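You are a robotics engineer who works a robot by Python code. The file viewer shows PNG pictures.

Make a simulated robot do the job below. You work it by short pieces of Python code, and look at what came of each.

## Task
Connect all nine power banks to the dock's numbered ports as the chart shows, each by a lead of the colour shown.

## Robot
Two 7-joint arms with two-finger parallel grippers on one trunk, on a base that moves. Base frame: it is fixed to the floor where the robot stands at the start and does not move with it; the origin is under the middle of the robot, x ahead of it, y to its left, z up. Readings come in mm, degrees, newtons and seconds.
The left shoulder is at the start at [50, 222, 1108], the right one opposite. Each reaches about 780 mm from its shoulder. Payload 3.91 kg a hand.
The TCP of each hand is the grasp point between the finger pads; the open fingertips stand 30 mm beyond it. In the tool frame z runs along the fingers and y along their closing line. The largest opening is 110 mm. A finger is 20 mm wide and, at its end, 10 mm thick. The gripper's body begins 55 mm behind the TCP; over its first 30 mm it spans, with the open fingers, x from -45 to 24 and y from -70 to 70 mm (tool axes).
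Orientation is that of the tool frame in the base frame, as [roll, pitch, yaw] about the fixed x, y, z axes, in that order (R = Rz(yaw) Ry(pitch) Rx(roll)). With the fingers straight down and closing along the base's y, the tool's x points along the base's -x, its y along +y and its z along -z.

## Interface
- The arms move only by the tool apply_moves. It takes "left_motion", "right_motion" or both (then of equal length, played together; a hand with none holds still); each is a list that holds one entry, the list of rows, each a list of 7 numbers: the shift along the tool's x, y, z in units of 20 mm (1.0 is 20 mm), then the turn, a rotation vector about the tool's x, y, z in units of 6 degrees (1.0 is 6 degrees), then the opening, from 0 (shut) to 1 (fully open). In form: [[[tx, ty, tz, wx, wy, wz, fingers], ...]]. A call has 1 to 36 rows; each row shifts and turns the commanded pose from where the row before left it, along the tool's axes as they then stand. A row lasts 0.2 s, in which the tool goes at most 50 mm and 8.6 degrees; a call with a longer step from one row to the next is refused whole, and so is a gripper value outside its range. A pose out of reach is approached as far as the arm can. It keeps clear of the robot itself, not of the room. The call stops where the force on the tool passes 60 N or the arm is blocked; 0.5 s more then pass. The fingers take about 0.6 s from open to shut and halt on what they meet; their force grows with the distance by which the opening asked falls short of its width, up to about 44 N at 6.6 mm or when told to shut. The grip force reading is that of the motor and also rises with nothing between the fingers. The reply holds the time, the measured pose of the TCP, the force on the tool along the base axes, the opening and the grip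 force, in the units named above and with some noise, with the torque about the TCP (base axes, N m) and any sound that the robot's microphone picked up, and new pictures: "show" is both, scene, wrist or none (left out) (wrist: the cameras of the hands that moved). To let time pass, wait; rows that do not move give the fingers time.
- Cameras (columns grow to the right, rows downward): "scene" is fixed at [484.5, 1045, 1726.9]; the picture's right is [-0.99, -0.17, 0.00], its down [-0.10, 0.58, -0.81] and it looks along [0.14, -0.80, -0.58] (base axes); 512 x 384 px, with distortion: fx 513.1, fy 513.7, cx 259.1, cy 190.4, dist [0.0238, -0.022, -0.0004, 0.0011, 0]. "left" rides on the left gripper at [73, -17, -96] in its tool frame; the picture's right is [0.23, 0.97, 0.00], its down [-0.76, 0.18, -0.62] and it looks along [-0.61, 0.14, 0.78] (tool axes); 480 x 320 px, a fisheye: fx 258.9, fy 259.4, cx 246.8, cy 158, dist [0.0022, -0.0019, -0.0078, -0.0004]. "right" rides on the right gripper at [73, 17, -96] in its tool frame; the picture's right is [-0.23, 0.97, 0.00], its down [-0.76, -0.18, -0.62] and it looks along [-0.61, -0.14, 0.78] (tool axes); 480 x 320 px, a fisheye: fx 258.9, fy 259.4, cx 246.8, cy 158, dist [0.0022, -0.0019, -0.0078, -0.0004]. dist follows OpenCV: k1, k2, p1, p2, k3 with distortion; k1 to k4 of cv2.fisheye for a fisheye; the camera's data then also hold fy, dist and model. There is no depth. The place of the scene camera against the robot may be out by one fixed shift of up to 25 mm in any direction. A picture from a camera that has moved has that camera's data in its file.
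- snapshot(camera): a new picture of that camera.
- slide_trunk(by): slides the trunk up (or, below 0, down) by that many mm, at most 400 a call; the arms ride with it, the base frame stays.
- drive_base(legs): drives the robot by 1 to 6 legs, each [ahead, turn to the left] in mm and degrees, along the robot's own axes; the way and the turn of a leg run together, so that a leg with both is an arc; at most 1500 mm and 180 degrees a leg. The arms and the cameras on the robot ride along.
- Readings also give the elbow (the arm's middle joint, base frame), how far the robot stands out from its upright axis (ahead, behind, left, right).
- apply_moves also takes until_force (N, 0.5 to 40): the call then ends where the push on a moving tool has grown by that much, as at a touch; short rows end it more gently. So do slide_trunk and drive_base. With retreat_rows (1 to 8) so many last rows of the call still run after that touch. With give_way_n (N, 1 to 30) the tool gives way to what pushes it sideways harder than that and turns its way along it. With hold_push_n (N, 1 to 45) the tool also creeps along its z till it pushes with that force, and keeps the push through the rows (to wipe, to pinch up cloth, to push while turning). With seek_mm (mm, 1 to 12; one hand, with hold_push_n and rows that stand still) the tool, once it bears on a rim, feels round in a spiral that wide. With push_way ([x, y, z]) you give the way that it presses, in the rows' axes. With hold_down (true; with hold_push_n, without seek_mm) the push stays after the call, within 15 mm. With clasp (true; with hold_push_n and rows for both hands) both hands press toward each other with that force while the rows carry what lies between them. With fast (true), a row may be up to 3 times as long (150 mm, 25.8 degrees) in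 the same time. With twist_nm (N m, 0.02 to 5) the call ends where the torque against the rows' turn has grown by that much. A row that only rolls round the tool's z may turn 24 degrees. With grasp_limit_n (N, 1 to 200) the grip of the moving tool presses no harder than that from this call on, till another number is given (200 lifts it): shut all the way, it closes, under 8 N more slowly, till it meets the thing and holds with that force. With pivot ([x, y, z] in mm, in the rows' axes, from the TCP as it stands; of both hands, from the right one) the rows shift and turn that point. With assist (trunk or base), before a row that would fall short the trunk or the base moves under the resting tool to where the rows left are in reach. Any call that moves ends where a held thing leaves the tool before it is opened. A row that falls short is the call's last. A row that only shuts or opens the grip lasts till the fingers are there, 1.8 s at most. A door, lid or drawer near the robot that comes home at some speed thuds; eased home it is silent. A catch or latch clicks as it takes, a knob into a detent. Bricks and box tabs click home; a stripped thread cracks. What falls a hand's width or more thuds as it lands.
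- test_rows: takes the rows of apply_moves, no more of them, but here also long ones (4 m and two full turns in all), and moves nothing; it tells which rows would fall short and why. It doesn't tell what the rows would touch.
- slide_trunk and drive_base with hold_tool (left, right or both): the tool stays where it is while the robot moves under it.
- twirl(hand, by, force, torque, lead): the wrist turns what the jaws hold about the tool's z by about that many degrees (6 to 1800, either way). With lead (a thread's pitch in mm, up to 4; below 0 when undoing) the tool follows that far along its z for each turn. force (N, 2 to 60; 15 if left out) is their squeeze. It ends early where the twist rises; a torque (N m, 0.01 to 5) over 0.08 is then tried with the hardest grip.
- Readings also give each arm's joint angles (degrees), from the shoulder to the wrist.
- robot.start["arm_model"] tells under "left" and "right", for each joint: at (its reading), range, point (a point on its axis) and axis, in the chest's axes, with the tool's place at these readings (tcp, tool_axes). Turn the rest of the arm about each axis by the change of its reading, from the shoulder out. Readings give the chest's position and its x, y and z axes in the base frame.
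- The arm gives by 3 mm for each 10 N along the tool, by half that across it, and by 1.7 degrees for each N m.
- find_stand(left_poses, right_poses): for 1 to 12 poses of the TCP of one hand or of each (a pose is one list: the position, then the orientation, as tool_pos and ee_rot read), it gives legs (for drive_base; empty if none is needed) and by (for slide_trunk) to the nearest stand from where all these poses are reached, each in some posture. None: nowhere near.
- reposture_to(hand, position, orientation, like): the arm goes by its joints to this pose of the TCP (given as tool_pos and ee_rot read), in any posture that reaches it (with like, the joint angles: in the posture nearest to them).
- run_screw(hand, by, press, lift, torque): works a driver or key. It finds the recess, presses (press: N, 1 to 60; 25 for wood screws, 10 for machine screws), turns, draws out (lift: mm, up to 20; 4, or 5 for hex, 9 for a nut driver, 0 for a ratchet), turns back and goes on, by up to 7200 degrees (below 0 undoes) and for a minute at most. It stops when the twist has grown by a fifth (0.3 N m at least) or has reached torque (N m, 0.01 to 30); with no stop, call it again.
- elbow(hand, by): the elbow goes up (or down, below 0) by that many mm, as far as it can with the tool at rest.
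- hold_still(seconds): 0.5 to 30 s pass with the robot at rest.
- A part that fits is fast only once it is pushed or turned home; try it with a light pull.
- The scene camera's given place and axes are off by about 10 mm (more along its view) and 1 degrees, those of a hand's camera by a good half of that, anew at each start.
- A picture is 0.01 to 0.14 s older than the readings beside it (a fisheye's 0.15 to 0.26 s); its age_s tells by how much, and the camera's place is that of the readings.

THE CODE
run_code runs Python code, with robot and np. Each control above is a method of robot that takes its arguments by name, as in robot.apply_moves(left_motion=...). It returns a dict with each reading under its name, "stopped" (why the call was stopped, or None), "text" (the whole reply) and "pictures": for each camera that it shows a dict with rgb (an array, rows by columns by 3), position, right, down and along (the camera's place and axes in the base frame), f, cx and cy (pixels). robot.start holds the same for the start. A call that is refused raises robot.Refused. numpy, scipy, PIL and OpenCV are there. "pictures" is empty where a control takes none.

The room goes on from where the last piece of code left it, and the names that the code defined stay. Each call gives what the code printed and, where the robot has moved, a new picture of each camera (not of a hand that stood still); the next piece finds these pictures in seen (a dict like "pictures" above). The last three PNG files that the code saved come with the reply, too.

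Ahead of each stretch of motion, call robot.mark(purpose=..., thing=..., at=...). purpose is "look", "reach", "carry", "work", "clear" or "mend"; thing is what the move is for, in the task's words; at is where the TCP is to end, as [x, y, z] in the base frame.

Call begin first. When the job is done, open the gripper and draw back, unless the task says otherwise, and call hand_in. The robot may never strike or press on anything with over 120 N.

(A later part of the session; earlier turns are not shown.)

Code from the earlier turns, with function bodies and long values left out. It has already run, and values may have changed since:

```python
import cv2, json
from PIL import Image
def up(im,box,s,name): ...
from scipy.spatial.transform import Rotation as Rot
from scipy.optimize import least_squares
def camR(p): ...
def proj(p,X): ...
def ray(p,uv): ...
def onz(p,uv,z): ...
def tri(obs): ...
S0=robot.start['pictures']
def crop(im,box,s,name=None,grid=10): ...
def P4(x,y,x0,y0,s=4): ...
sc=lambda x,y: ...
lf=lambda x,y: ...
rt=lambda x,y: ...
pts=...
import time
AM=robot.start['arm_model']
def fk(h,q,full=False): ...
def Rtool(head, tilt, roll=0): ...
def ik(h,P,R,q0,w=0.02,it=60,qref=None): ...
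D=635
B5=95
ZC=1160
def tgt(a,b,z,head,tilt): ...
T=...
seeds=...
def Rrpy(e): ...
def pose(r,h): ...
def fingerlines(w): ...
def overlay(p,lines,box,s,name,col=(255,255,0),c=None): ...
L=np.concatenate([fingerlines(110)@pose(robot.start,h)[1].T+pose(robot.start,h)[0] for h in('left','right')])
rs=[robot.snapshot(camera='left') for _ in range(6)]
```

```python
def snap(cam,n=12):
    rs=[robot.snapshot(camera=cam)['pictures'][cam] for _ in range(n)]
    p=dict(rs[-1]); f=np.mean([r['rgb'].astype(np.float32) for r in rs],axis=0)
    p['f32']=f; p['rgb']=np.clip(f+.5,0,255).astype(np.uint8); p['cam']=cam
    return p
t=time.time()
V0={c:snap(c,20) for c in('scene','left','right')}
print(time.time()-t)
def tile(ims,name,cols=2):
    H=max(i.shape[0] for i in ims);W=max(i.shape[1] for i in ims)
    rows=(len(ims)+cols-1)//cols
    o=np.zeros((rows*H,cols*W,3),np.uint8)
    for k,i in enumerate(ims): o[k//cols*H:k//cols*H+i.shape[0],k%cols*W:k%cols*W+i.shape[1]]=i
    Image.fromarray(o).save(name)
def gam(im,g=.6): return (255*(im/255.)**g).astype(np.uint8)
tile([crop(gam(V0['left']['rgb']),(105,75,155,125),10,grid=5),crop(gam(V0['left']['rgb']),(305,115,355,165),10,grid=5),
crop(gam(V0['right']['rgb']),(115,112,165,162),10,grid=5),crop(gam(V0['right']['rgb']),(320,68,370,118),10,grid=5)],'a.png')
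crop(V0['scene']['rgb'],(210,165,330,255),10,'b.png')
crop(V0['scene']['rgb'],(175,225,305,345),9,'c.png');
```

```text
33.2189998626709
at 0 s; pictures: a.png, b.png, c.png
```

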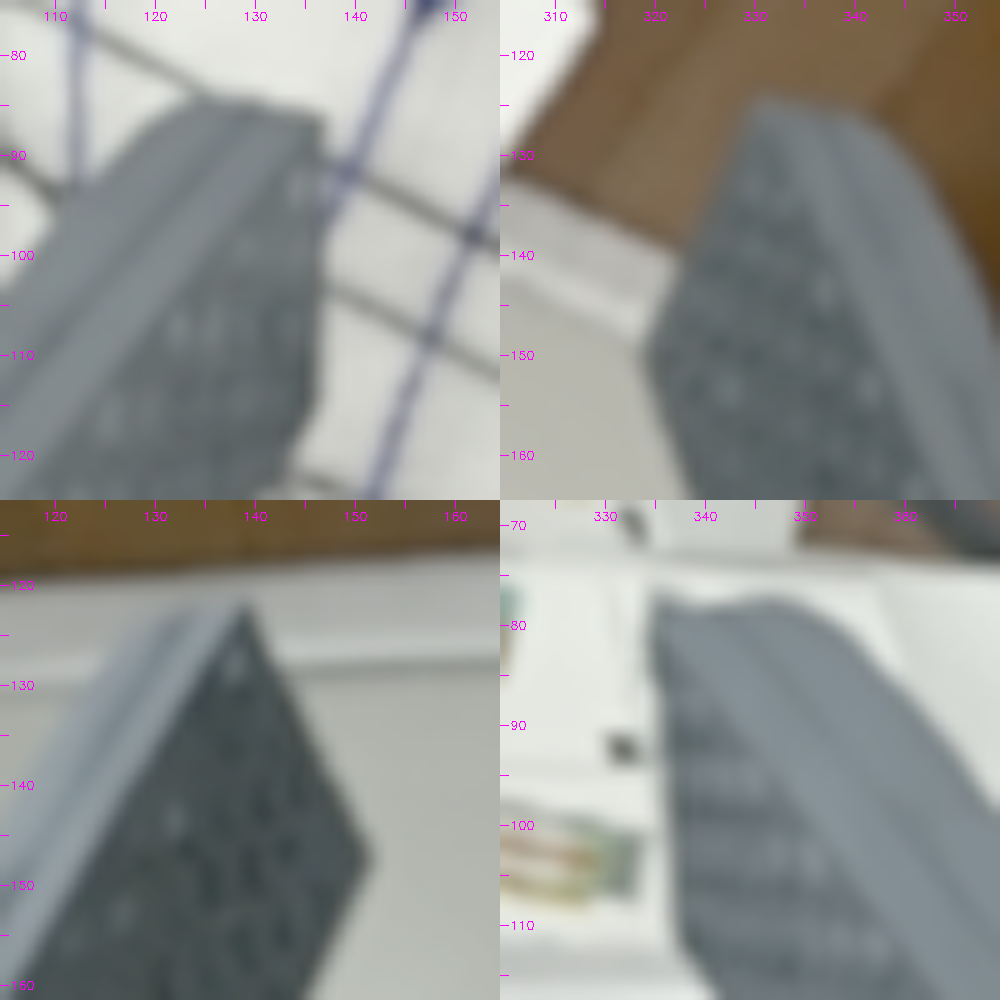

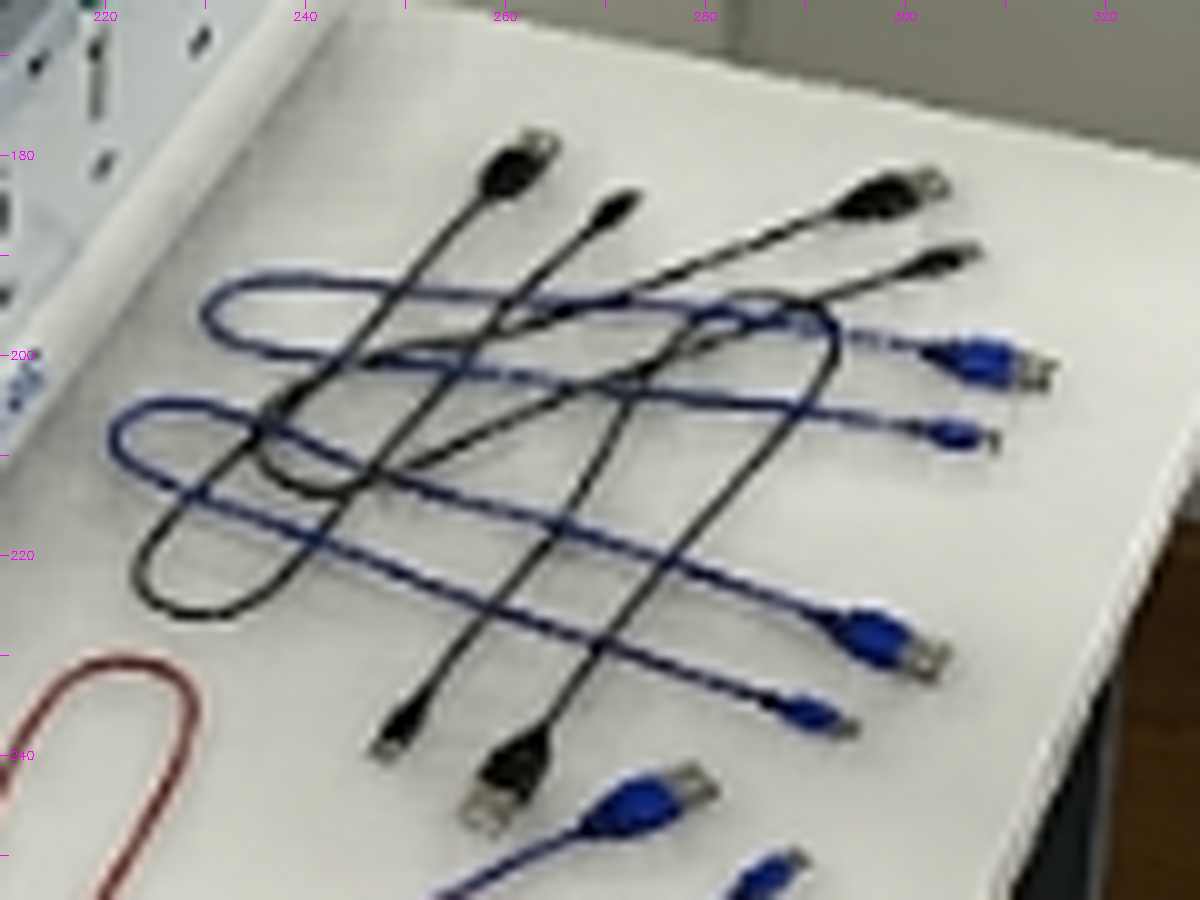

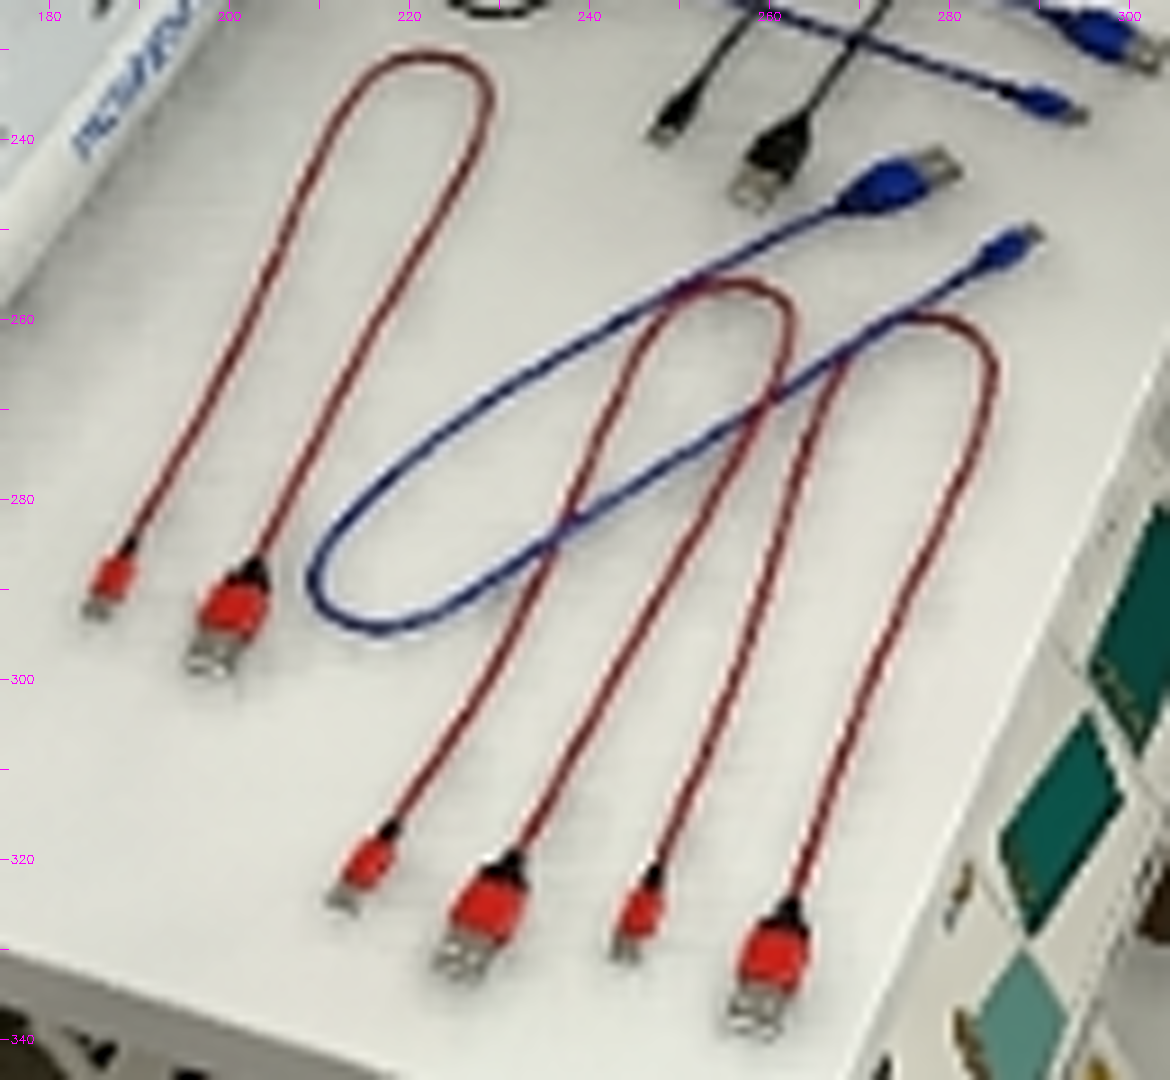

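```python
NOM={'left':(np.array([73,-17,-96.]),None),'right':(np.array([73,17,-96.]),None)}
def orth(M):
    u,s,vt=np.linalg.svd(M);return u@vt
for h in NOM:
    P,R=pose(robot.start,h); print(h,(camR(S0[h])@R).round(4).tolist())
# nominal mounts (camera rows in tool axes), symmetric
al=np.array([-0.6072,0.1415,0.7818]); ri=np.array([0.2270,0.9739,0]); dn=np.cross(al,ri)
Ml=orth(np.array([ri,dn,al])); Mr=Ml*np.array([[-1,1,-1],[1,-1,1],[1,-1,1]])
NOM={'left':(np.array([73,-17,-96.]),Ml),'right':(np.array([73,17,-96.]),Mr)}
def toolpose(p,h):
    c,M=NOM[h]; R=camR(p).T@M
    return p['position']-R@c,R
for h in NOM:
    P,R=toolpose(S0[h],h); print(P,Rot.from_matrix(R).as_euler('xyz',degrees=True))
CAL={'left':np.zeros(6),'right':np.zeros(6),'scene':np.zeros(6)}
def corr(p,cam,cal=None):
    cal=CAL[cam] if cal is None else cal
    q=dict(p); C=camR(p)
    if cam=='scene': q['position']=p['position']+cal[:3]
    else:
        P,R=toolpose(p,cam); q['position']=p['position']+R@cal[:3]; q['P']=P;q['R']=R
    C=Rot.from_rotvec(np.radians(cal[3:])).as_matrix()@C
    q['right'],q['down'],q['along']=C
    return q
FING=[('left',(10,-55,30),(136.8,86.0)),('left',(-10,-55,30),(136.4,115.3)),('left',(10,55,30),(330.5,123.8)),('left',(-10,55,30),(318.5,150.3)),
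('right',(10,-55,30),(139.0,121.0)),('right',(-10,-55,30),(152.0,147.4)),('right',(10,55,30),(334.3,76.5)),('right',(-10,55,30),(337.2,111.3))]
SCF=[('left',(0,63,30),(390.6,138.7)),('left',(-10,-55,30),(382.3,108.7)),('right',(0,63,30),(433.2,111.8)),('right',(-10,-55,30),(423,89.5))]
def camof(p): return [k for k in S0 if S0[k] is p][0]
OB={k:[(camof(p),uv) for p,uv in v] for k,v in pts.items() if not k.startswith('corner')}
names=list(OB)
def res(x):
    cs={c:corr(S0[c],c,x[6*i:6*i+6]) for i,c in enumerate(('left','right','scene'))}
    r=[x[0:3]/5,x[3:6]/.6,x[6:9]/5,x[9:12]/.6,x[12:15]/18,x[15:18]/1.]
    for h,X,uv in FING: r.append((proj(cs[h],cs[h]['P']+cs[h]['R']@X)[0]-uv)/.5)
    for h,X,uv in SCF: r.append((proj(cs['scene'],cs[h]['P']+cs[h]['R']@X)[0]-uv)/.7)
    for i,k in enumerate(names):
        for c,uv in OB[k]: r.append((proj(cs[c],x[18+3*i:21+3*i])[0]-uv)/.5)
    return np.concatenate(r)
x0=np.r_[np.zeros(18),np.concatenate([tri(pts[k])[0] for k in names])]
s=least_squares(res,x0); print(s.cost,s.x[:18].reshape(3,6)); print(s.fun[18:42])
for i,c in enumerate(('left','right','scene')): CAL[c]=s.x[6*i:6*i+6].copy()
W0={k:s.x[18+3*i:21+3*i] for i,k in enumerate(names)}
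for k in W0: print(k,W0[k])
C0={c:corr(V0[c],c) for c in V0}
print(onz(C0['scene'],[P4(1116,376,60,90),P4(812,1075,60,90),P4(306,882,60,90),P4(740,297,60,90)],W0['red2A'][2]-4))
for uv,y in [((402,303),-110),((409,362),110)]:
    p=C0['scene'];r=ray(p,uv)[0];print(p['position']+(y-p['position'][1])/r[1]*r)
```

```text
left [[0.2234, 0.9747, 0.0024], [-0.7605, 0.1758, -0.6251], [-0.6097, 0.1378, 0.7806]]
right [[-0.2278, 0.9737, -0.0024], [-0.7605, -0.1795, -0.6241], [-0.6081, -0.1403, 0.7813]]
[ 374.04  149.54 1286.62] [-179.89    0.04 -179.91]
[ 255.24 -113.72 1215.86] [179.98  -0.03 179.95]
23.0890955788864 [[-0.99  8.44  3.35  0.69  0.11  0.09]
 [-9.41  2.84  3.62 -0.22 -0.46 -0.23]
 [ 4.23  9.73  5.6   0.19 -0.96 -0.8 ]]
[-0.04 -2.15  0.55  1.91  0.67 -0.22 -1.05  0.55 -0.84 -1.07  0.94  0.86  0.78  1.69 -1.02 -1.41  0.12  0.06  0.06  0.22 -0.35 -0.22  0.12 -0.07]
blue1A [ 529.36 -179.29  805.07]
blue1C [ 534.51 -143.76  804.02]
blue2A [549.36 -46.83 804.15]
blue2C [564.21 -12.9  804.03]
blue3A [606.77  31.26 803.11]
blue3C [569.84  53.06 802.05]
blk1A [ 684.25 -258.7   802.  ]
blk2A [ 566.97 -263.47  801.28]
blk3A [641.6   23.07 805.5 ]
blk3C [673.58   8.58 805.41]
red1A [757.95 227.02 806.81]
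red2A [671.27 315.15 806.63]
red3A [599.15 320.03 805.64]
p1 [883.02 256.94 861.57]
p2 [868.45 187.27 861.03]
p3 [852.24 117.43 861.59]
p4 [837.99  47.62 860.47]
p5 [823.   -22.79 860.66]
p6 [807.69 -92.8  860.31]
D [821.49  50.9  946.28]
E [805.6  -19.22 945.87]
C [836.36 120.96 946.46]
F [791.26 -88.25 945.8 ]
[[ 440.94 -284.7   802.63]
 [ 584.09  386.9   802.63]
 [ 895.1   300.23  802.63]
 [ 752.4  -353.19  802.63]]
[ 209.47 -110.    485.9 ]
[206.44 110.   487.02]
at 0 s; pictures: none, as the robot has not moved
```

```python
HD=-12.15
ea=np.array([np.cos(np.radians(HD)),np.sin(np.radians(HD)),0]);eb=np.array([-ea[1],ea[0],0]);ez=np.array([0,0,1.])
O5=np.array([823.0,-22.8,0])
def w2d(X): X=np.array(X,float)-O5; return np.stack([X@ea,X@eb,X[...,2]],-1)
def d2w(d): d=np.array(d,float); return O5+d[...,0:1]*ea+d[...,1:2]*eb+d[...,2:3]*ez
def topview(p,z=805,ar=(-340,20),br=(-360,380),s=1.6,name=None):
    # picture: up = +a (to the dock), left = +b
    H=int((ar[1]-ar[0])*s);W=int((br[1]-br[0])*s)
    A=ar[1]-(np.arange(H)+.5)/s;B=br[1]-(np.arange(W)+.5)/s
    BB,AA=np.meshgrid(B,A); X=d2w(np.stack([AA,BB,np.full_like(AA,z)],-1).reshape(-1,3))
    uv=proj(p,X).reshape(H,W,2).astype(np.float32)
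    im=cv2.remap(p['rgb'],uv[...,0],uv[...,1],cv2.INTER_CUBIC)
    g=50 if s<3 else (10 if s<8 else 5)
    for a in range(int(np.ceil(ar[0]/g))*g,int(ar[1])+1,g):
        y=int((ar[1]-a)*s);cv2.line(im,(0,y),(8,y),(255,0,255),1);cv2.putText(im,str(a),(10,y+4),0,.4,(255,0,255),1)
    for b in range(int(np.ceil(br[0]/g))*g,int(br[1])+1,g):
        x=int((br[1]-b)*s);cv2.line(im,(x,0),(x,8),(255,0,255),1);cv2.putText(im,str(b),(x-12,20),0,.4,(255,0,255),1)
    if name: Image.fromarray(im).save(name)
    return im
topview(C0['scene'],name='a.png'); topview(C0['left'],name='b.png')
for k in W0: print(k,w2d(W0[k]))
```

```text
blue1A [-254.13 -214.79  805.07]
blue1C [-256.57 -178.97  804.02]
blue2A [-262.46  -81.09  804.15]
blue2C [-255.08  -44.79  804.03]
blue3A [-222.77    7.34  803.11]
blue3C [-263.46   20.88  802.05]
blk1A [ -85.99 -259.82  802.  ]
blk2A [-199.64 -289.17  801.28]
blk3A [-186.99    6.67  805.5 ]
blk3C [-152.68   -0.77  805.41]
red1A [-116.18  230.53  806.81]
red2A [-219.46  298.44  806.63]
red3A [-290.99  288.04  805.64]
p1 [ -0.21 286.1  861.57]
p2 [  0.22 214.93 861.03]
p3 [ -0.93 143.24 861.59]
p4 [ -0.17  72.   860.47]
p5 [ -0.     0.01 860.66]
p6 [ -0.24 -71.66 860.31]
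D [-16.99  71.73 946.28]
E [-17.77  -0.16 945.87]
C [-17.2  143.36 946.46]
F [-17.25 -70.67 945.8 ]
at 0 s; pictures: a.png, b.png
```

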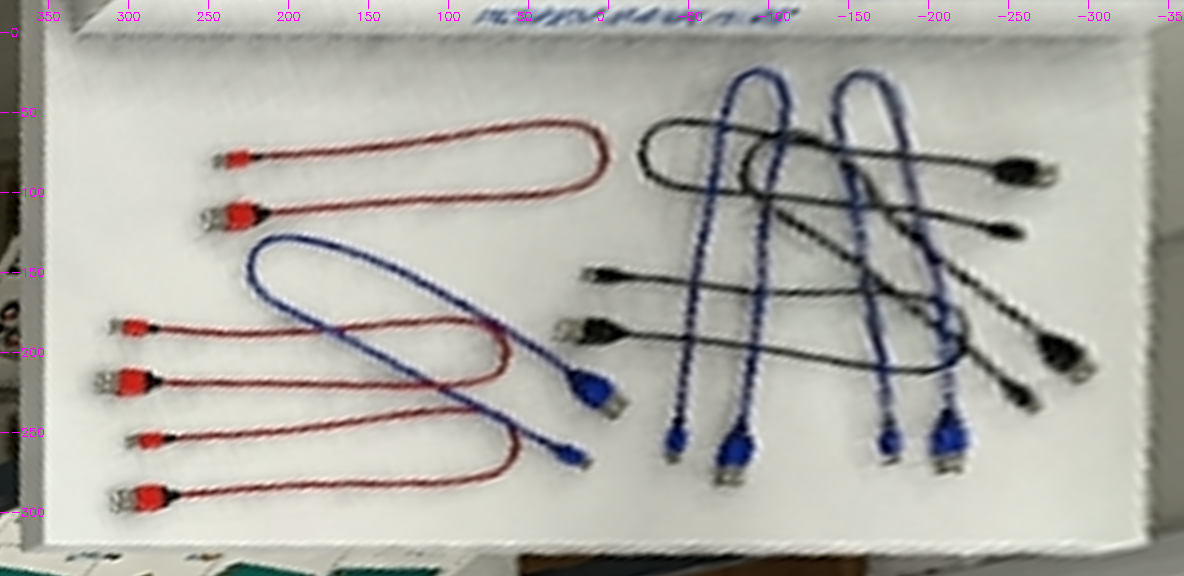

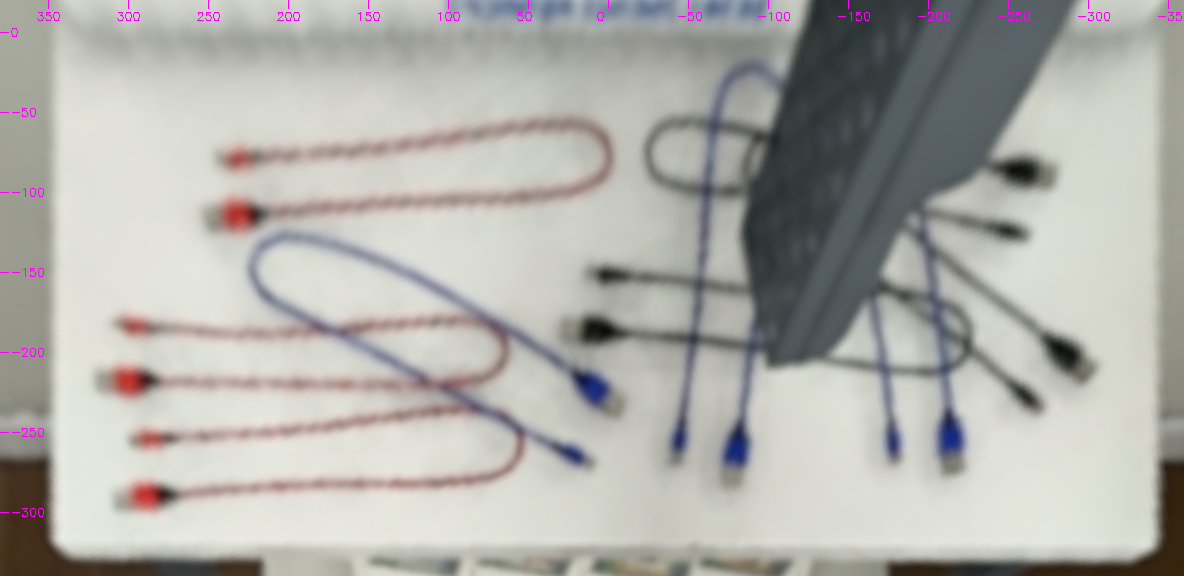

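```python
PA={'red1':(-115,230,91),'red2':(-219,298,90),'red3':(-291,288,93),'blue3':(-223,8,-130),'blue2':(-262,-80,-189),'blue1':(-254,-214,-177),'blk3':(-187,7,88),'blk2':(-200,-286,-130),'blk1':(-87,-259,-94)}
PC={'red1':(-79,232,92),'red2':(-184,296,88),'red3':(-255,286,93),'blue3':(-264,22,-115),'blue2':(-255,-44,-185),'blue1':(-256,-178,-177),'blk3':(-152,0,87),'blk2':(-228,-258,-130),'blk1':(-124,-250,-100)}
TT={}
for k,(a,b,h) in PA.items(): TT['A'+k]=(a,b,807,h,35)
for k,(a,b,h) in PC.items(): TT['C'+k]=(a,b,802,h,0)
for k in(1,5,9): TT['p%d'%k]=(-10,(5-k)*71.6,863,0,35); TT['c%d'%k]=(-30,(5-k)*71.6,944,0,0)
def ev(th,d,zc,show=False):
    Rb=Rot.from_euler('z',th,degrees=True).as_matrix(); pb=Rb@np.array([d,0,0])+[0,0,zc]
    lo,hi=np.array(AM['left']['range']).T; out=[]
    for k,(a,b,z,h,t) in TT.items():
        R=Rtool(h+HD,t);P=d2w([a,b,z])-30*R[:,2]
        q0=np.array([70,40,-60,80,60,-70,np.clip(30+h*.9,-150,150)])
        q,e,er=ik('left',Rb.T@(P-pb),Rb.T@R,q0)
        m=np.min(np.minimum(q-lo,hi-q)); out.append((k,round(m),round(e+er)))
        if show: print(k,np.round(q).astype(int),round(m),round(e+er))
    return out
for th,d in[(-20,200),(-28,180),(-28,200)]:
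    for zc in(1108,1170,1230):
        o=ev(th,d,zc); print(th,d,zc,[x for x in o if x[1]<8])
ev(-25,195,1190,True);
```

```text
-20 200 1108 [('Ablue2', 5, 0), ('Ablk3', 0, 0), ('c5', 7, 0), ('c9', 2, 8)]
-20 200 1170 [('Ablk3', 0, 0), ('c9', 2, 6)]
-20 200 1230 [('Ablk3', 5, 0), ('c9', 2, 8)]
-28 180 1108 [('Ablue2', 7, 0), ('Ablk3', 0, 0), ('c5', 7, 0)]
-28 180 1170 [('Ablk3', 1, 0)]
-28 180 1230 []
-28 200 1108 [('Ablk3', 0, 0), ('c5', 6, 0)]
-28 200 1170 [('Ablk3', 1, 0)]
-28 200 1230 []
Ared1 [ 52  63 -76  83  47 -90 130] 25 0
Ared2 [ 45  84 -82 102  47 -78 137] 35 0
Ared3 [ 43  92 -88 116  44 -78 149] 23 0
Ablue3 [  39   66  -62   91  106  -76 -104] 39 0
Ablue2 [  52   39  -74   88   89 -102 -128] 13 0
Ablue1 [  53   19  -70   73   87 -100 -113] 15 0
Ablk3 [  52   41  -79  100   47 -113  158] 2 0
Ablk2 [ 49  20 -63  74  85 -79 -77] 36 0
Ablk1 [ 49  24 -57  68  79 -64 -54] 47 0
Cred1 [ 49  66 -62  62  80 -74  99] 41 0
Cred2 [ 47  88 -79  81  94 -58  92] 57 0
Cred3 [ 51  99 -91  97  91 -50 103] 47 0
Cblue3 [ 45  73 -77 125  61 -72 -47] 19 0
Cblue2 [  46   60  -76  122   59  -81 -110] 22 0
Cblue1 [ 50  33 -77 111  55 -91 -91] 24 0
Cblk3 [ 49  58 -69 100  67 -80 141] 31 0
Cblk2 [ 54  17 -77  93  55 -92 -46] 23 0
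Cblk1 [ 59  13 -73  69  59 -88 -35] 27 0
p1 [ 46  81 -67  73  86 -33   6] 66 0
c1 [ 72  60 -58  40  71 -94 -10] 21 0
p5 [ 49  56 -63  99  37 -64  59] 45 0
c5 [ 71  45 -62  74  73 -99  37] 16 0
p9 [ 62   8 -74  68  27 -78  72] 31 0
c9 [ 80  -5 -64  31  62 -95  45] 18 0
at 0 s; pictures: none, as the robot has not moved
```

```python
LOG=[]
def brief(r):
    print('t',r['time'],'stop',r['stopped'],'pos',r['left_tool_pos'],'rot',r['left_ee_rot'],'F',r['left_force'],'T',r['left_wrist_torque'],'w',r['left_grip_width'],r['left_grip_force'],'q',r['left_joint angles'])
    known=('time','left_','right_','trunk','robot x','stands','chest')
    ex=[l for l in r['text'].split('\n') if not l.startswith(known)]
    if ex: print(ex)
R=Rtool(91+HD,35);P=d2w([-115,230,807])-30*R[:,2]
robot.mark(purpose='reach',thing='red lead, large plug',at=P.round().tolist())
r=robot.slide_trunk(by=105); print(r['text'])
V1=snap('left',8)
r=robot.drive_base(legs=[[0,-27],[205,0]]); print(r['text'])
LAST=r
V2={c:snap(c,12) for c in('left','right')}
```

```text
time: 1.8
left_tool_pos: [375.6, 149.6, 1388.6]
left_ee_rot: [-180.0, -0.1, -179.7]
left_force: [0.4, -0.3, -0.9]
left_wrist_torque: [-0.02, 0.01, -0.01]
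left_grip_width: 109.8
left_grip_force: 0.1
left_joint angles: [148.0, 26.0, -106.4, 72.7, -42.6, 115.1, -130.0]
left_elbow: [200.1, 335.7, 1445.2]
right_tool_pos: [255.6, -114.1, 1320.1]
right_ee_rot: [-179.9, -0.1, -180.0]
right_force: [-0.4, 0.6, 0.0]
right_wrist_torque: [0.04, 0.01, 0.01]
right_grip_width: 110.2
right_grip_force: 0.1
right_joint angles: [126.9, 33.2, -67.6, 108.0, -42.6, 115.0, -87.4]
right_elbow: [251.4, -370.8, 1376.9]
trunk travel left (down, up): [-455.0, 27.0]
robot x, y, heading: [1.8, 1.4, -0.1]
stands out: [424.0, 293.0, 406.0, 436.0]
chest position: [1.2, -0.2, 1213.2]
chest axes: [[1.0, 0.0, -0.0002], [0.0, 1.0, 0.0], [0.0002, 0.0, 1.0]]
time: 4.7
left_tool_pos: [588.0, -138.6, 1389.7]
left_ee_rot: [-179.8, -0.3, 152.6]
left_force: [0.3, -0.2, 0.4]
left_wrist_torque: [0.05, 0.04, 0.0]
left_grip_width: 109.8
left_grip_force: 0.1
left_joint angles: [147.9, 25.9, -106.3, 72.3, -42.6, 115.3, -130.1]
left_elbow: [517.4, 110.1, 1442.9]
right_tool_pos: [359.6, -315.9, 1319.6]
right_ee_rot: [-180.0, -0.3, 152.6]
right_force: [0.2, 0.0, -0.3]
right_wrist_torque: [0.02, 0.08, -0.01]
right_grip_width: 110.2
right_grip_force: 0.1
right_joint angles: [126.9, 33.1, -67.5, 107.8, -42.5, 115.1, -87.4]
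right_elbow: [235.6, -540.8, 1374.0]
trunk travel left (down, up): [-455.0, 27.0]
robot x, y, heading: [180.5, -97.8, -27.6]
stands out: [427.0, 293.0, 406.0, 436.0]
chest position: [185.5, -97.2, 1212.3]
chest axes: [[0.8869, -0.4619, -0.0028], [0.4619, 0.8869, 0.0], [0.0025, -0.0013, 1.0]]
at 5 s; pictures: scene, right, left
```

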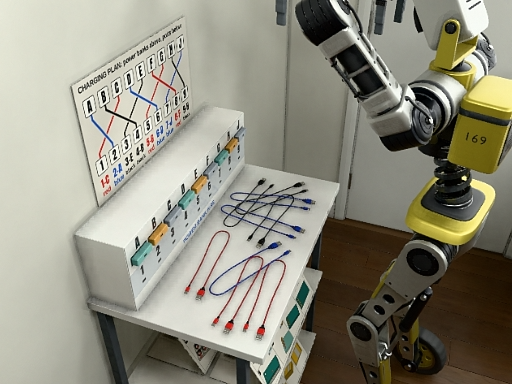

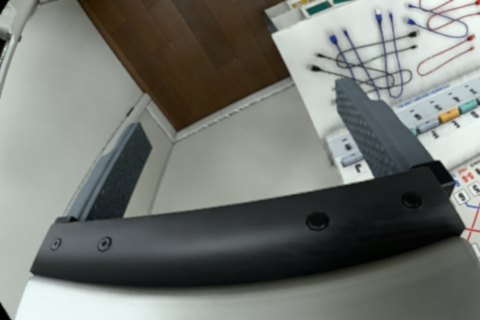

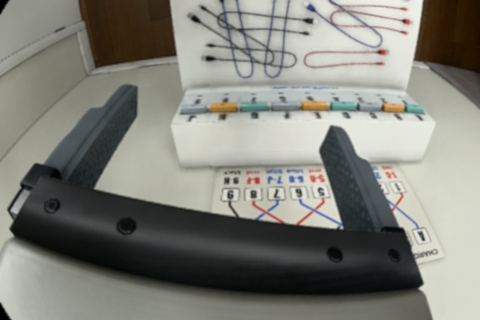

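```python
im=crop(V2['left']['rgb'],(190,150,450,270),4,grid=0); Image.fromarray(im[::-1,::-1]).save('a.png')
im=crop(V2['left']['rgb'],(160,0,450,170),4,'b.png')
def chest(r):
    return np.array(r['chest position']),orth(np.array(r['chest axes'])).T
def ikw(P,R,q0,r=None,h='left'):
    pc,Rc=chest(r or LAST); return ik(h,Rc.T@(P-pc),Rc.T@R,np.array(q0,float))
def tcp_d(a,b,z,head,tilt,roll=0):
    R=Rtool(head+HD,tilt,roll); return d2w([a,b,z])-30*R[:,2],R
for v in[(-200,200,1000,30,35),(-170,190,950,45,35),(-130,200,900,80,35),(-115,230,807,91,35)]:
    P,R=tcp_d(*v); print(v,P,ikw(P,R,[55,60,-70,85,55,-80,90]))
print(robot.find_stand(left_poses=[list(tcp_d(*v)[0])+list(Rot.from_matrix(tcp_d(*v)[1]).as_euler('xyz',degrees=True)) for k,v in TT.items() if k[0] in 'pc' or k in('Ablk3','Ablue2','Ablk1','Ared3')])['text'])
```

```text
(-200, 200, 1000, 30, 35) [ 653.2   209.54 1024.57] (array([ 60.79, 119.84, -78.55, 139.38,  51.07, -60.31,  82.91]), np.float64(0.010160348609510452), np.float64(0.002970890025497702))
(-170, 190, 950, 45, 35) [682.34 189.39 974.57] (array([ 53.57, 101.47, -76.93, 131.66,  43.03, -74.33, 105.45]), np.float64(0.007639887635891169), np.float64(0.0024976477008951145))
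(-130, 200, 900, 80, 35) [731.52 184.14 924.57] (array([ 50.62,  78.26, -70.92, 106.72,  48.35, -94.41, 127.56]), np.float64(0.005562933826078016), np.float64(0.0018325827774979119))
(-115, 230, 807, 91, 35) [755.66 209.37 831.57] (array([ 44.06,  67.36, -72.31,  84.14,  46.4 , -85.34, 131.99]), np.float64(0.0037675294497564217), np.float64(0.0019269822441869604))
legs: []
by: -100.0
at 5 s; pictures: scene, a.png, b.png
```

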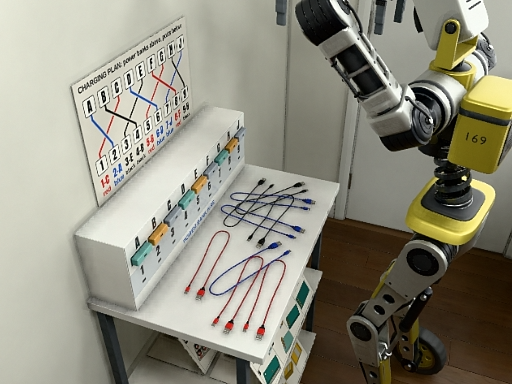

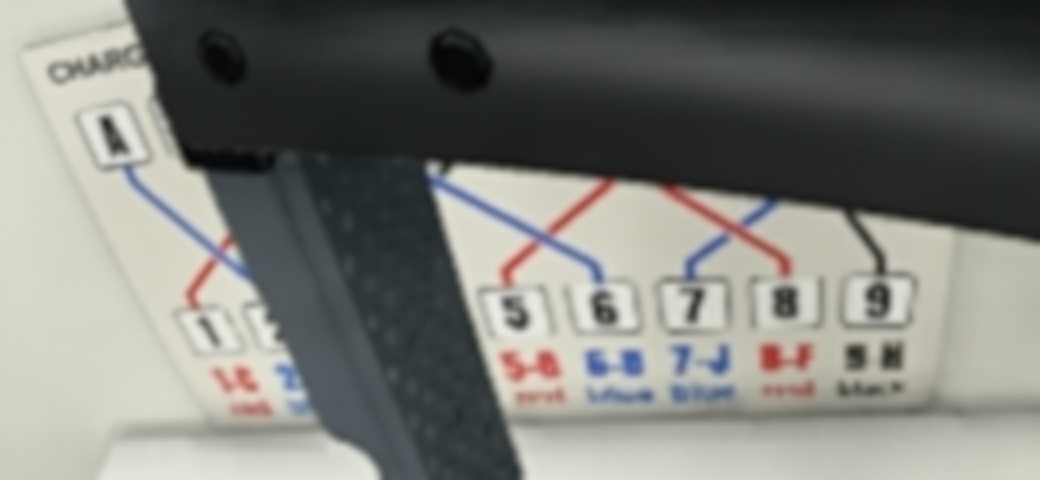

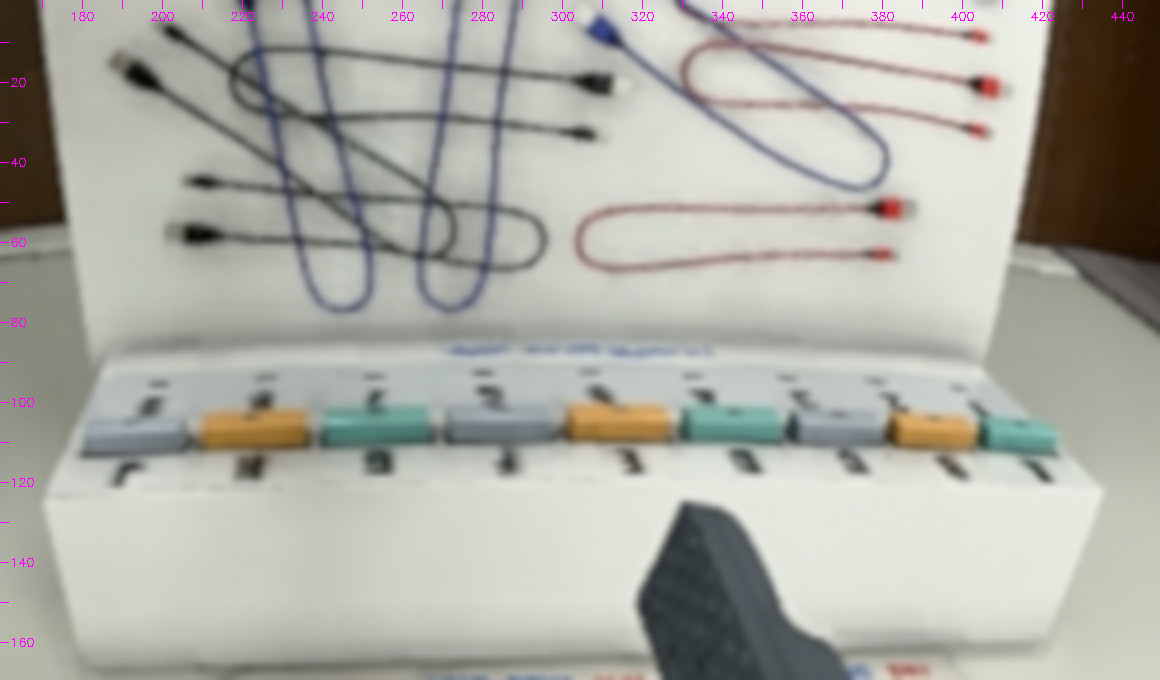

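```python
pc,Rc=chest(LAST)
qs=np.array(LAST['left_joint angles'])
for v in[(-140,170,1040,35,30),(-150,180,1000,40,35)]:
    P,R=tcp_d(*v); qe,e,_=ikw(P,R,[70,80,-75,110,55,-85,90]); print(v,qe,e)
    for s in np.linspace(0,1,11):
        p,r,pp,ax=fk('left',qs+(qe-qs)*s,True)
        print('  tip',w2d(pc+Rc@(p+30*r[:,2])),'wrist',w2d(pc+Rc@pp[5]),'elb',w2d(pc+Rc@pp[3]))
print(w2d(LAST['right_tool_pos']),w2d(pc))
```

```text
(-140, 170, 1040, 35, 30) [ 74.15 100.72 -71.73 127.79  64.43 -84.15  79.4 ] 0.003375773940913301
  tip [-205.42 -162.47 1358.65] wrist [-204.28 -162.19 1578.65] elb [-323.93   62.61 1442.65]
  tip [-204.91 -222.57 1338.38] wrist [-168.29 -132.53 1535.75] elb [-298.66   91.7  1408.97]
  tip [-201.6  -265.03 1355.88] wrist [-141.85 -101.51 1490.38] elb [-282.87  120.88 1372.04]
  tip [-174.92 -277.59 1392.83] wrist [-125.17  -69.58 1444.37] elb [-277.24  149.76 1334.31]
  tip [-120.14 -256.24 1421.84] wrist [-118.16  -37.39 1399.49] elb [-281.83  177.84 1298.3 ]
  tip [ -49.52 -204.74 1419.1 ] wrist [-120.39   -5.8  1357.46] elb [-296.05  204.46 1266.45]
  tip [  14.02 -132.09 1373.94] wrist [-131.05   24.18 1319.78] elb [-318.72  228.89 1240.9 ]
  tip [  46.57  -49.3  1291.98] wrist [-148.94   51.47 1287.68] elb [-348.13  250.33 1223.41]
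  tip [  31.87   33.4  1192.18] wrist [-172.57   74.99 1262.01] elb [-382.16  267.93 1215.2 ]
  tip [ -33.63  108.22 1100.06] wrist [-200.18   93.73 1243.06] elb [-418.45  280.88 1216.87]
  tip [-140.  170. 1040.] wrist [-230.    106.93 1230.58] elb [-454.52  288.41 1228.35]
(-150, 180, 1000, 40, 35) [ 68.8  101.73 -78.53 131.61  51.3  -79.57  92.43] 0.003618698898075343
  tip [-205.42 -162.47 1358.65] wrist [-204.28 -162.19 1578.65] elb [-323.93   62.61 1442.65]
  tip [-199.03 -218.08 1328.78] wrist [-163.77 -133.71 1528.87] elb [-296.78   91.7  1407.01]
  tip [-191.98 -259.6  1331.35] wrist [-134.69 -103.91 1475.84] elb [-279.97  121.02 1367.9 ]
  tip [-165.63 -276.02 1351.83] wrist [-117.25  -73.19 1421.98] elb [-274.25  150.17 1328.14]
  tip [-114.97 -262.15 1367.21] wrist [-111.2   -42.19 1369.63] elb [-279.57  178.6  1290.58]
  tip [ -50.21 -218.65 1356.54] wrist [-115.81  -11.7  1320.93] elb [-295.15  205.6  1257.94]
  tip [   8.04 -151.03 1309.64] wrist [-129.92   17.34 1277.73] elb [-319.5   230.36 1232.61]
  tip [  37.24  -67.82 1230.84] wrist [-151.98   43.9  1241.45] elb [-350.56  251.97 1216.43]
  tip [  21.25   21.21 1137.13] wrist [-180.12   66.95 1213.  ] elb [-385.83  269.5  1210.61]
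  tip [ -44.2   106.59 1052.38] wrist [-212.32   85.55 1192.71] elb [-422.59  282.05 1215.57]
  tip [-150.  180. 1000.] wrist [-246.56   98.91 1180.27] elb [-458.04  288.78 1230.99]
[-391.33 -384.07 1319.6 ] [-607.56 -206.91 1212.3 ]
at 5 s; pictures: none, as the robot has not moved
```

```python
P,R=tcp_d(-140,170,1040,35,30)
r=robot.reposture_to(hand='left',position=P.tolist(),orientation=Rot.from_matrix(R).as_euler('xyz',degrees=True).tolist(),like=[74,100,-72,128,64,-84,79])
brief(r); LAST=r; print(P)
VW={'v0':V0['left'],'v1':V1,'v2':V2['left']}
VW['v3']=snap('left',16)
crop(VW['v3']['rgb'],(0,0,480,320),2.5,'a.png',20);
print(toolpose(VW['v3'],'left')[0],Rot.from_matrix(toolpose(VW['v3'],'left')[1]).as_euler('xyz',degrees=True))
```

```text
t 9.7 stop None pos [707.8, 167.5, 1064.7] rot [-179.9, 30.3, -157.0] F [-0.1, 0.5, -0.4] T [0.01, 0.0, 0.02] w 109.8 0.1 q [72.6, 100.5, -71.2, 127.8, 63.8, -83.6, 80.2]
[ 708.09  167.03 1065.98]
[ 705.15  167.8  1067.8 ] [-179.91   30.14 -156.95]
at 10 s; pictures: scene, left, a.png
```

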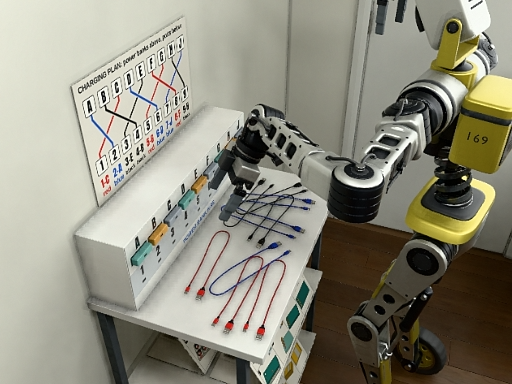

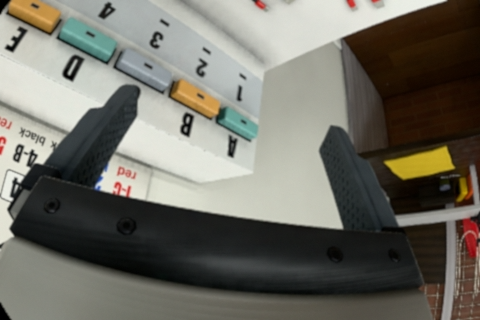

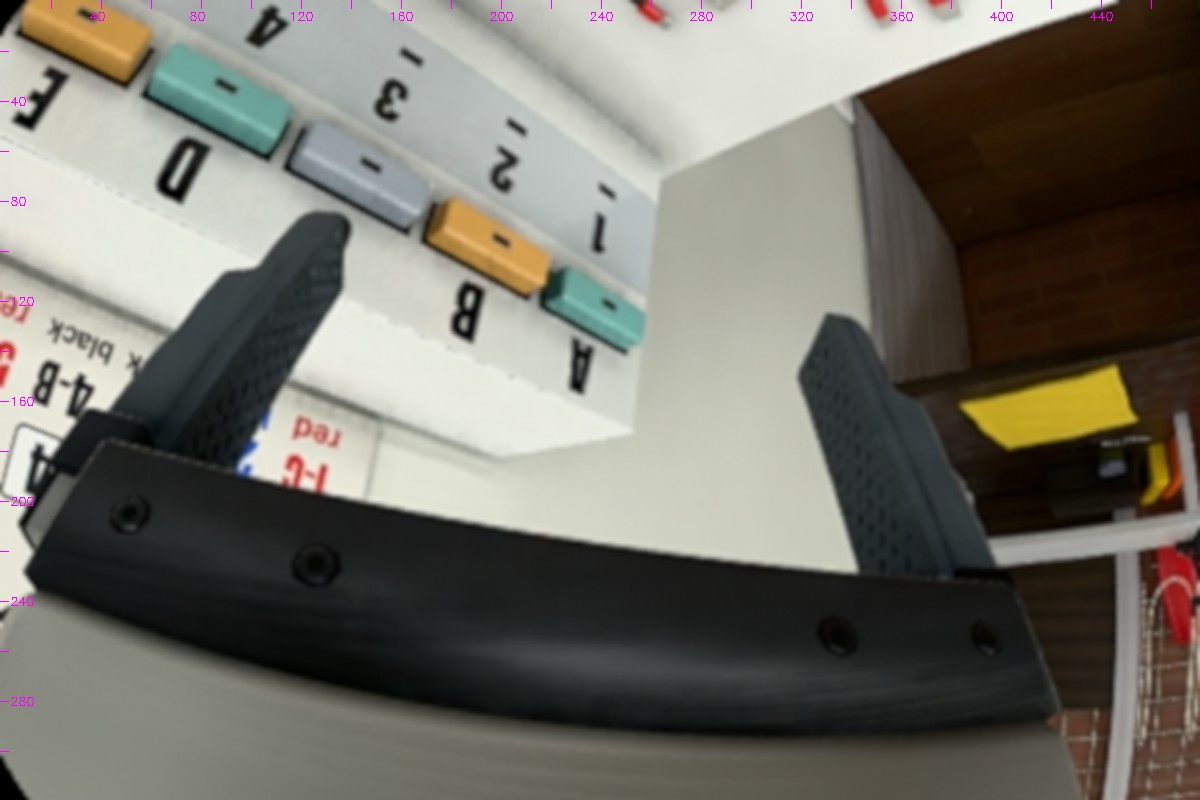

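```python
from scipy.interpolate import PchipInterpolator
def params(P,R,near=0):
    # inverse of tcp_d
    tip=w2d(P+30*R[:,2]); l=R[:,1]
    roll=np.degrees(np.arcsin(l[2])); head=np.degrees(np.arctan2(-l[0],l[1]))-HD
    head=head+360*np.round((near-head)/360)
    R0=Rtool(head+HD,0,roll); z=R[:,2]
    tilt=np.degrees(np.arctan2(-z@R0[:,0],z@R0[:,2]))
    return np.r_[tip,head,tilt,roll]
ST={'head':35,'open':110.}
def now():
    p=robot.snapshot(camera='left')['pictures']['left']; P,R=toolpose(p,'left'); return params(P,R,ST['head'])
def rd(r=None):
    return params(*pose(r or LAST,'left'),ST['head'])
def mkrows(start,wps,v=35,w=7.5,ease=True,nmin=2,o0=None):
    # wps: (a,b,z,head,tilt,roll,opening mm)
    K=np.array([np.r_[start,ST['open'] if o0 is None else o0]]+[np.array(x,float) for x in wps])
    def step(x,y):
        P0,R0=tcp_d(*x[:6]);P1,R1=tcp_d(*y[:6])
        return max(np.linalg.norm(P1-P0)/v,np.linalg.norm((y-x)[:3])/v,np.linalg.norm((y-x)[3:6])/w,1e-3)
    s=np.r_[0,np.cumsum([step(K[i],K[i+1]) for i in range(len(K)-1)])]
    f=PchipInterpolator(s,K,axis=0)
    ss=np.linspace(0,s[-1],200); Q=f(ss)
    c=np.r_[0,np.cumsum([step(Q[i],Q[i+1]) for i in range(199)])]; L=c[-1]
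    n=max(nmin,int(np.ceil(L+(1.5 if ease else 0))))
    wt=np.ones(n)
    if ease and n>=3:
        wt[0]=.55;wt[-1]=.35
        if n>=5: wt[-2]=.75
    cc=np.cumsum(wt)/wt.sum()*L
    Q=np.r_[K[:1],f(np.interp(cc,c,ss))]
    rows=[]
    for i in range(n):
        P0,R0=tcp_d(*Q[i,:6]);P1,R1=tcp_d(*Q[i+1,:6])
        rows.append([*(R0.T@(P1-P0)/20),*(np.degrees(Rot.from_matrix(R0.T@R1).as_rotvec())/6),float(np.clip(Q[i+1,6]/110,0,1))])
    return [[float(x) for x in r] for r in rows],Q
def test(wps,start=None,**k):
    rows,Q=mkrows(rd() if start is None else start,wps,**k); t=robot.test_rows(left_motion=[rows[:36]]); print(len(rows),'rows',t['text']); return t
def go(wps,start=None,v=35,w=7.5,ease=True,nmin=2,pad=0,quiet=False,**kw):
    global LAST
    rows,Q=mkrows(rd() if start is None else start,wps,v,w,ease,nmin)
    rows+=[[0.]*6+[rows[-1][6]]]*pad
    assert len(rows)<=36,len(rows)
    r=robot.apply_moves(left_motion=[rows],show='wrist',**kw); LAST=r
    ST['head']=wps[-1][3]; ST['open']=wps[-1][6]; ST['aim']=np.array(wps[-1][:6],float)
    p=r['pictures']['left']; P,R=toolpose(p,'left'); LOG.append((r['time'],pose(r,'left'),(P,R),r['left_joint angles']))
    if not quiet:
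        brief(r); print(len(rows),'rows; aim',np.array(wps[-1][:6],float),'read',rd(),'cam',params(P,R,ST['head']))
    return r
print(now(),rd())
test([(-125,200,905,68,35,0,50),(-115,222,840,91,35,0,30),(-115,228,807,91,35,0,30)])
```

```text
[-142.99  170.17 1041.86   35.16   30.14   -0.08] [-140.27  170.46 1038.8    35.1    30.3    -0.09]
11 rows every row is in reach
at 10 s; pictures: scene
```

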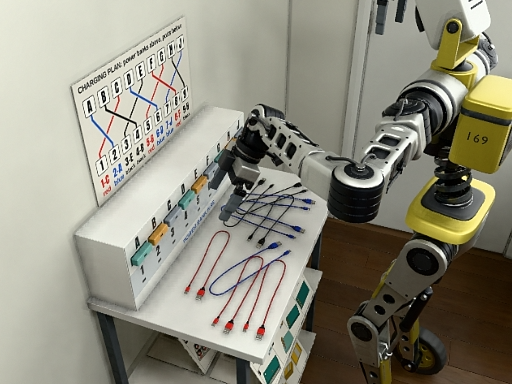

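```python
r=go([(-128,195,905,62,35,0,60)])
VW['v4']=snap('left',16); print(now())
crop(VW['v4']['rgb'],(0,0,480,320),2.5,'a.png',20);
```

```text
t 11.3 stop None pos [726.4, 179.5, 929.7] rot [179.8, 34.7, -130.4] F [-0.3, 0.0, 0.3] T [0.0, -0.03, -0.01] w 59.8 0.0 q [58.5, 84.4, -82.7, 114.4, 44.1, -83.9, 117.3]
["left joints allow a turn about the tool's z of: [290.0, -50.0]"]
6 rows; aim [-128.  195.  905.   62.   35.    0.] read [-129.02  192.53  905.04   61.86   34.7     0.16] cam [-131.98  193.98  906.17   61.97   34.58    0.27]
[-131.98  193.98  906.17   61.97   34.58    0.27]
at 11 s; pictures: scene, left, a.png
```

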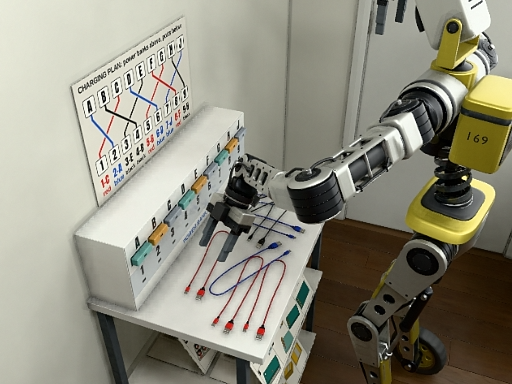

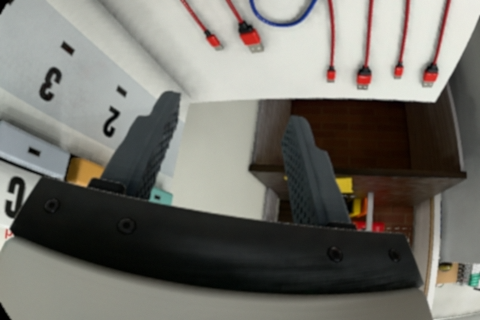

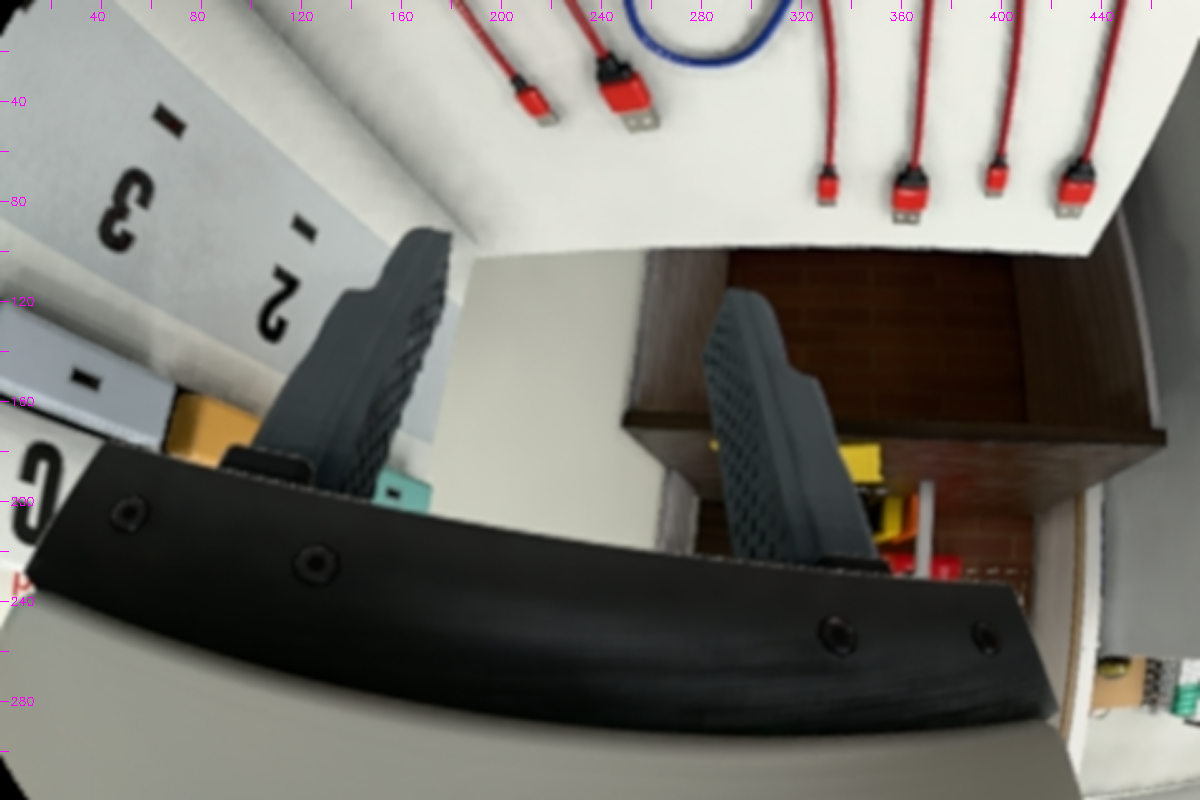

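```python
def rect(p,o,eu,ev,W,H,s,f32=True):
    u=(np.arange(int(W*s))+.5)/s-W/2; v=(np.arange(int(H*s))+.5)/s-H/2
    U,Vv=np.meshgrid(u,v); X=o+U.reshape(-1,1)*eu+Vv.reshape(-1,1)*ev
    uv=proj(p,X).reshape(len(v),len(u),2).astype(np.float32)
    im=cv2.remap(p['f32'] if 'f32' in p else p['rgb'].astype(np.float32),uv[...,0],uv[...,1],cv2.INTER_CUBIC)
    return (im,U,Vv,uv)
def u8(x,g=1): return (255*np.clip(x/255.,0,1)**g).astype(np.uint8)
def face(p,a,b,z,W=40,H=30,s=12): return rect(p,d2w([a,b,z]),-eb,-ez,W,H,s)
p4=corr(VW['v4'],'left');p3=corr(VW['v3'],'left')
tile([u8(face(p4,0,143.2,861)[0],.6),u8(face(p4,0,214.8,861)[0],.6),u8(face(p4,-17.5,143.2,946,80,60,6)[0],.6),u8(face(p3,-17.5,143.2,946,80,60,6)[0],.6)],'a.png')
tile([topview(p4,807,(-140,-60),(200,270),8),crop(p4['rgb'],(195,5,275,65),8)],'b.png')
Image.fromarray(u8(face(p3,0,150,905,400,220,3)[0])).save('c.png')
```

```text
at 11 s; pictures: a.png, b.png, c.png
```

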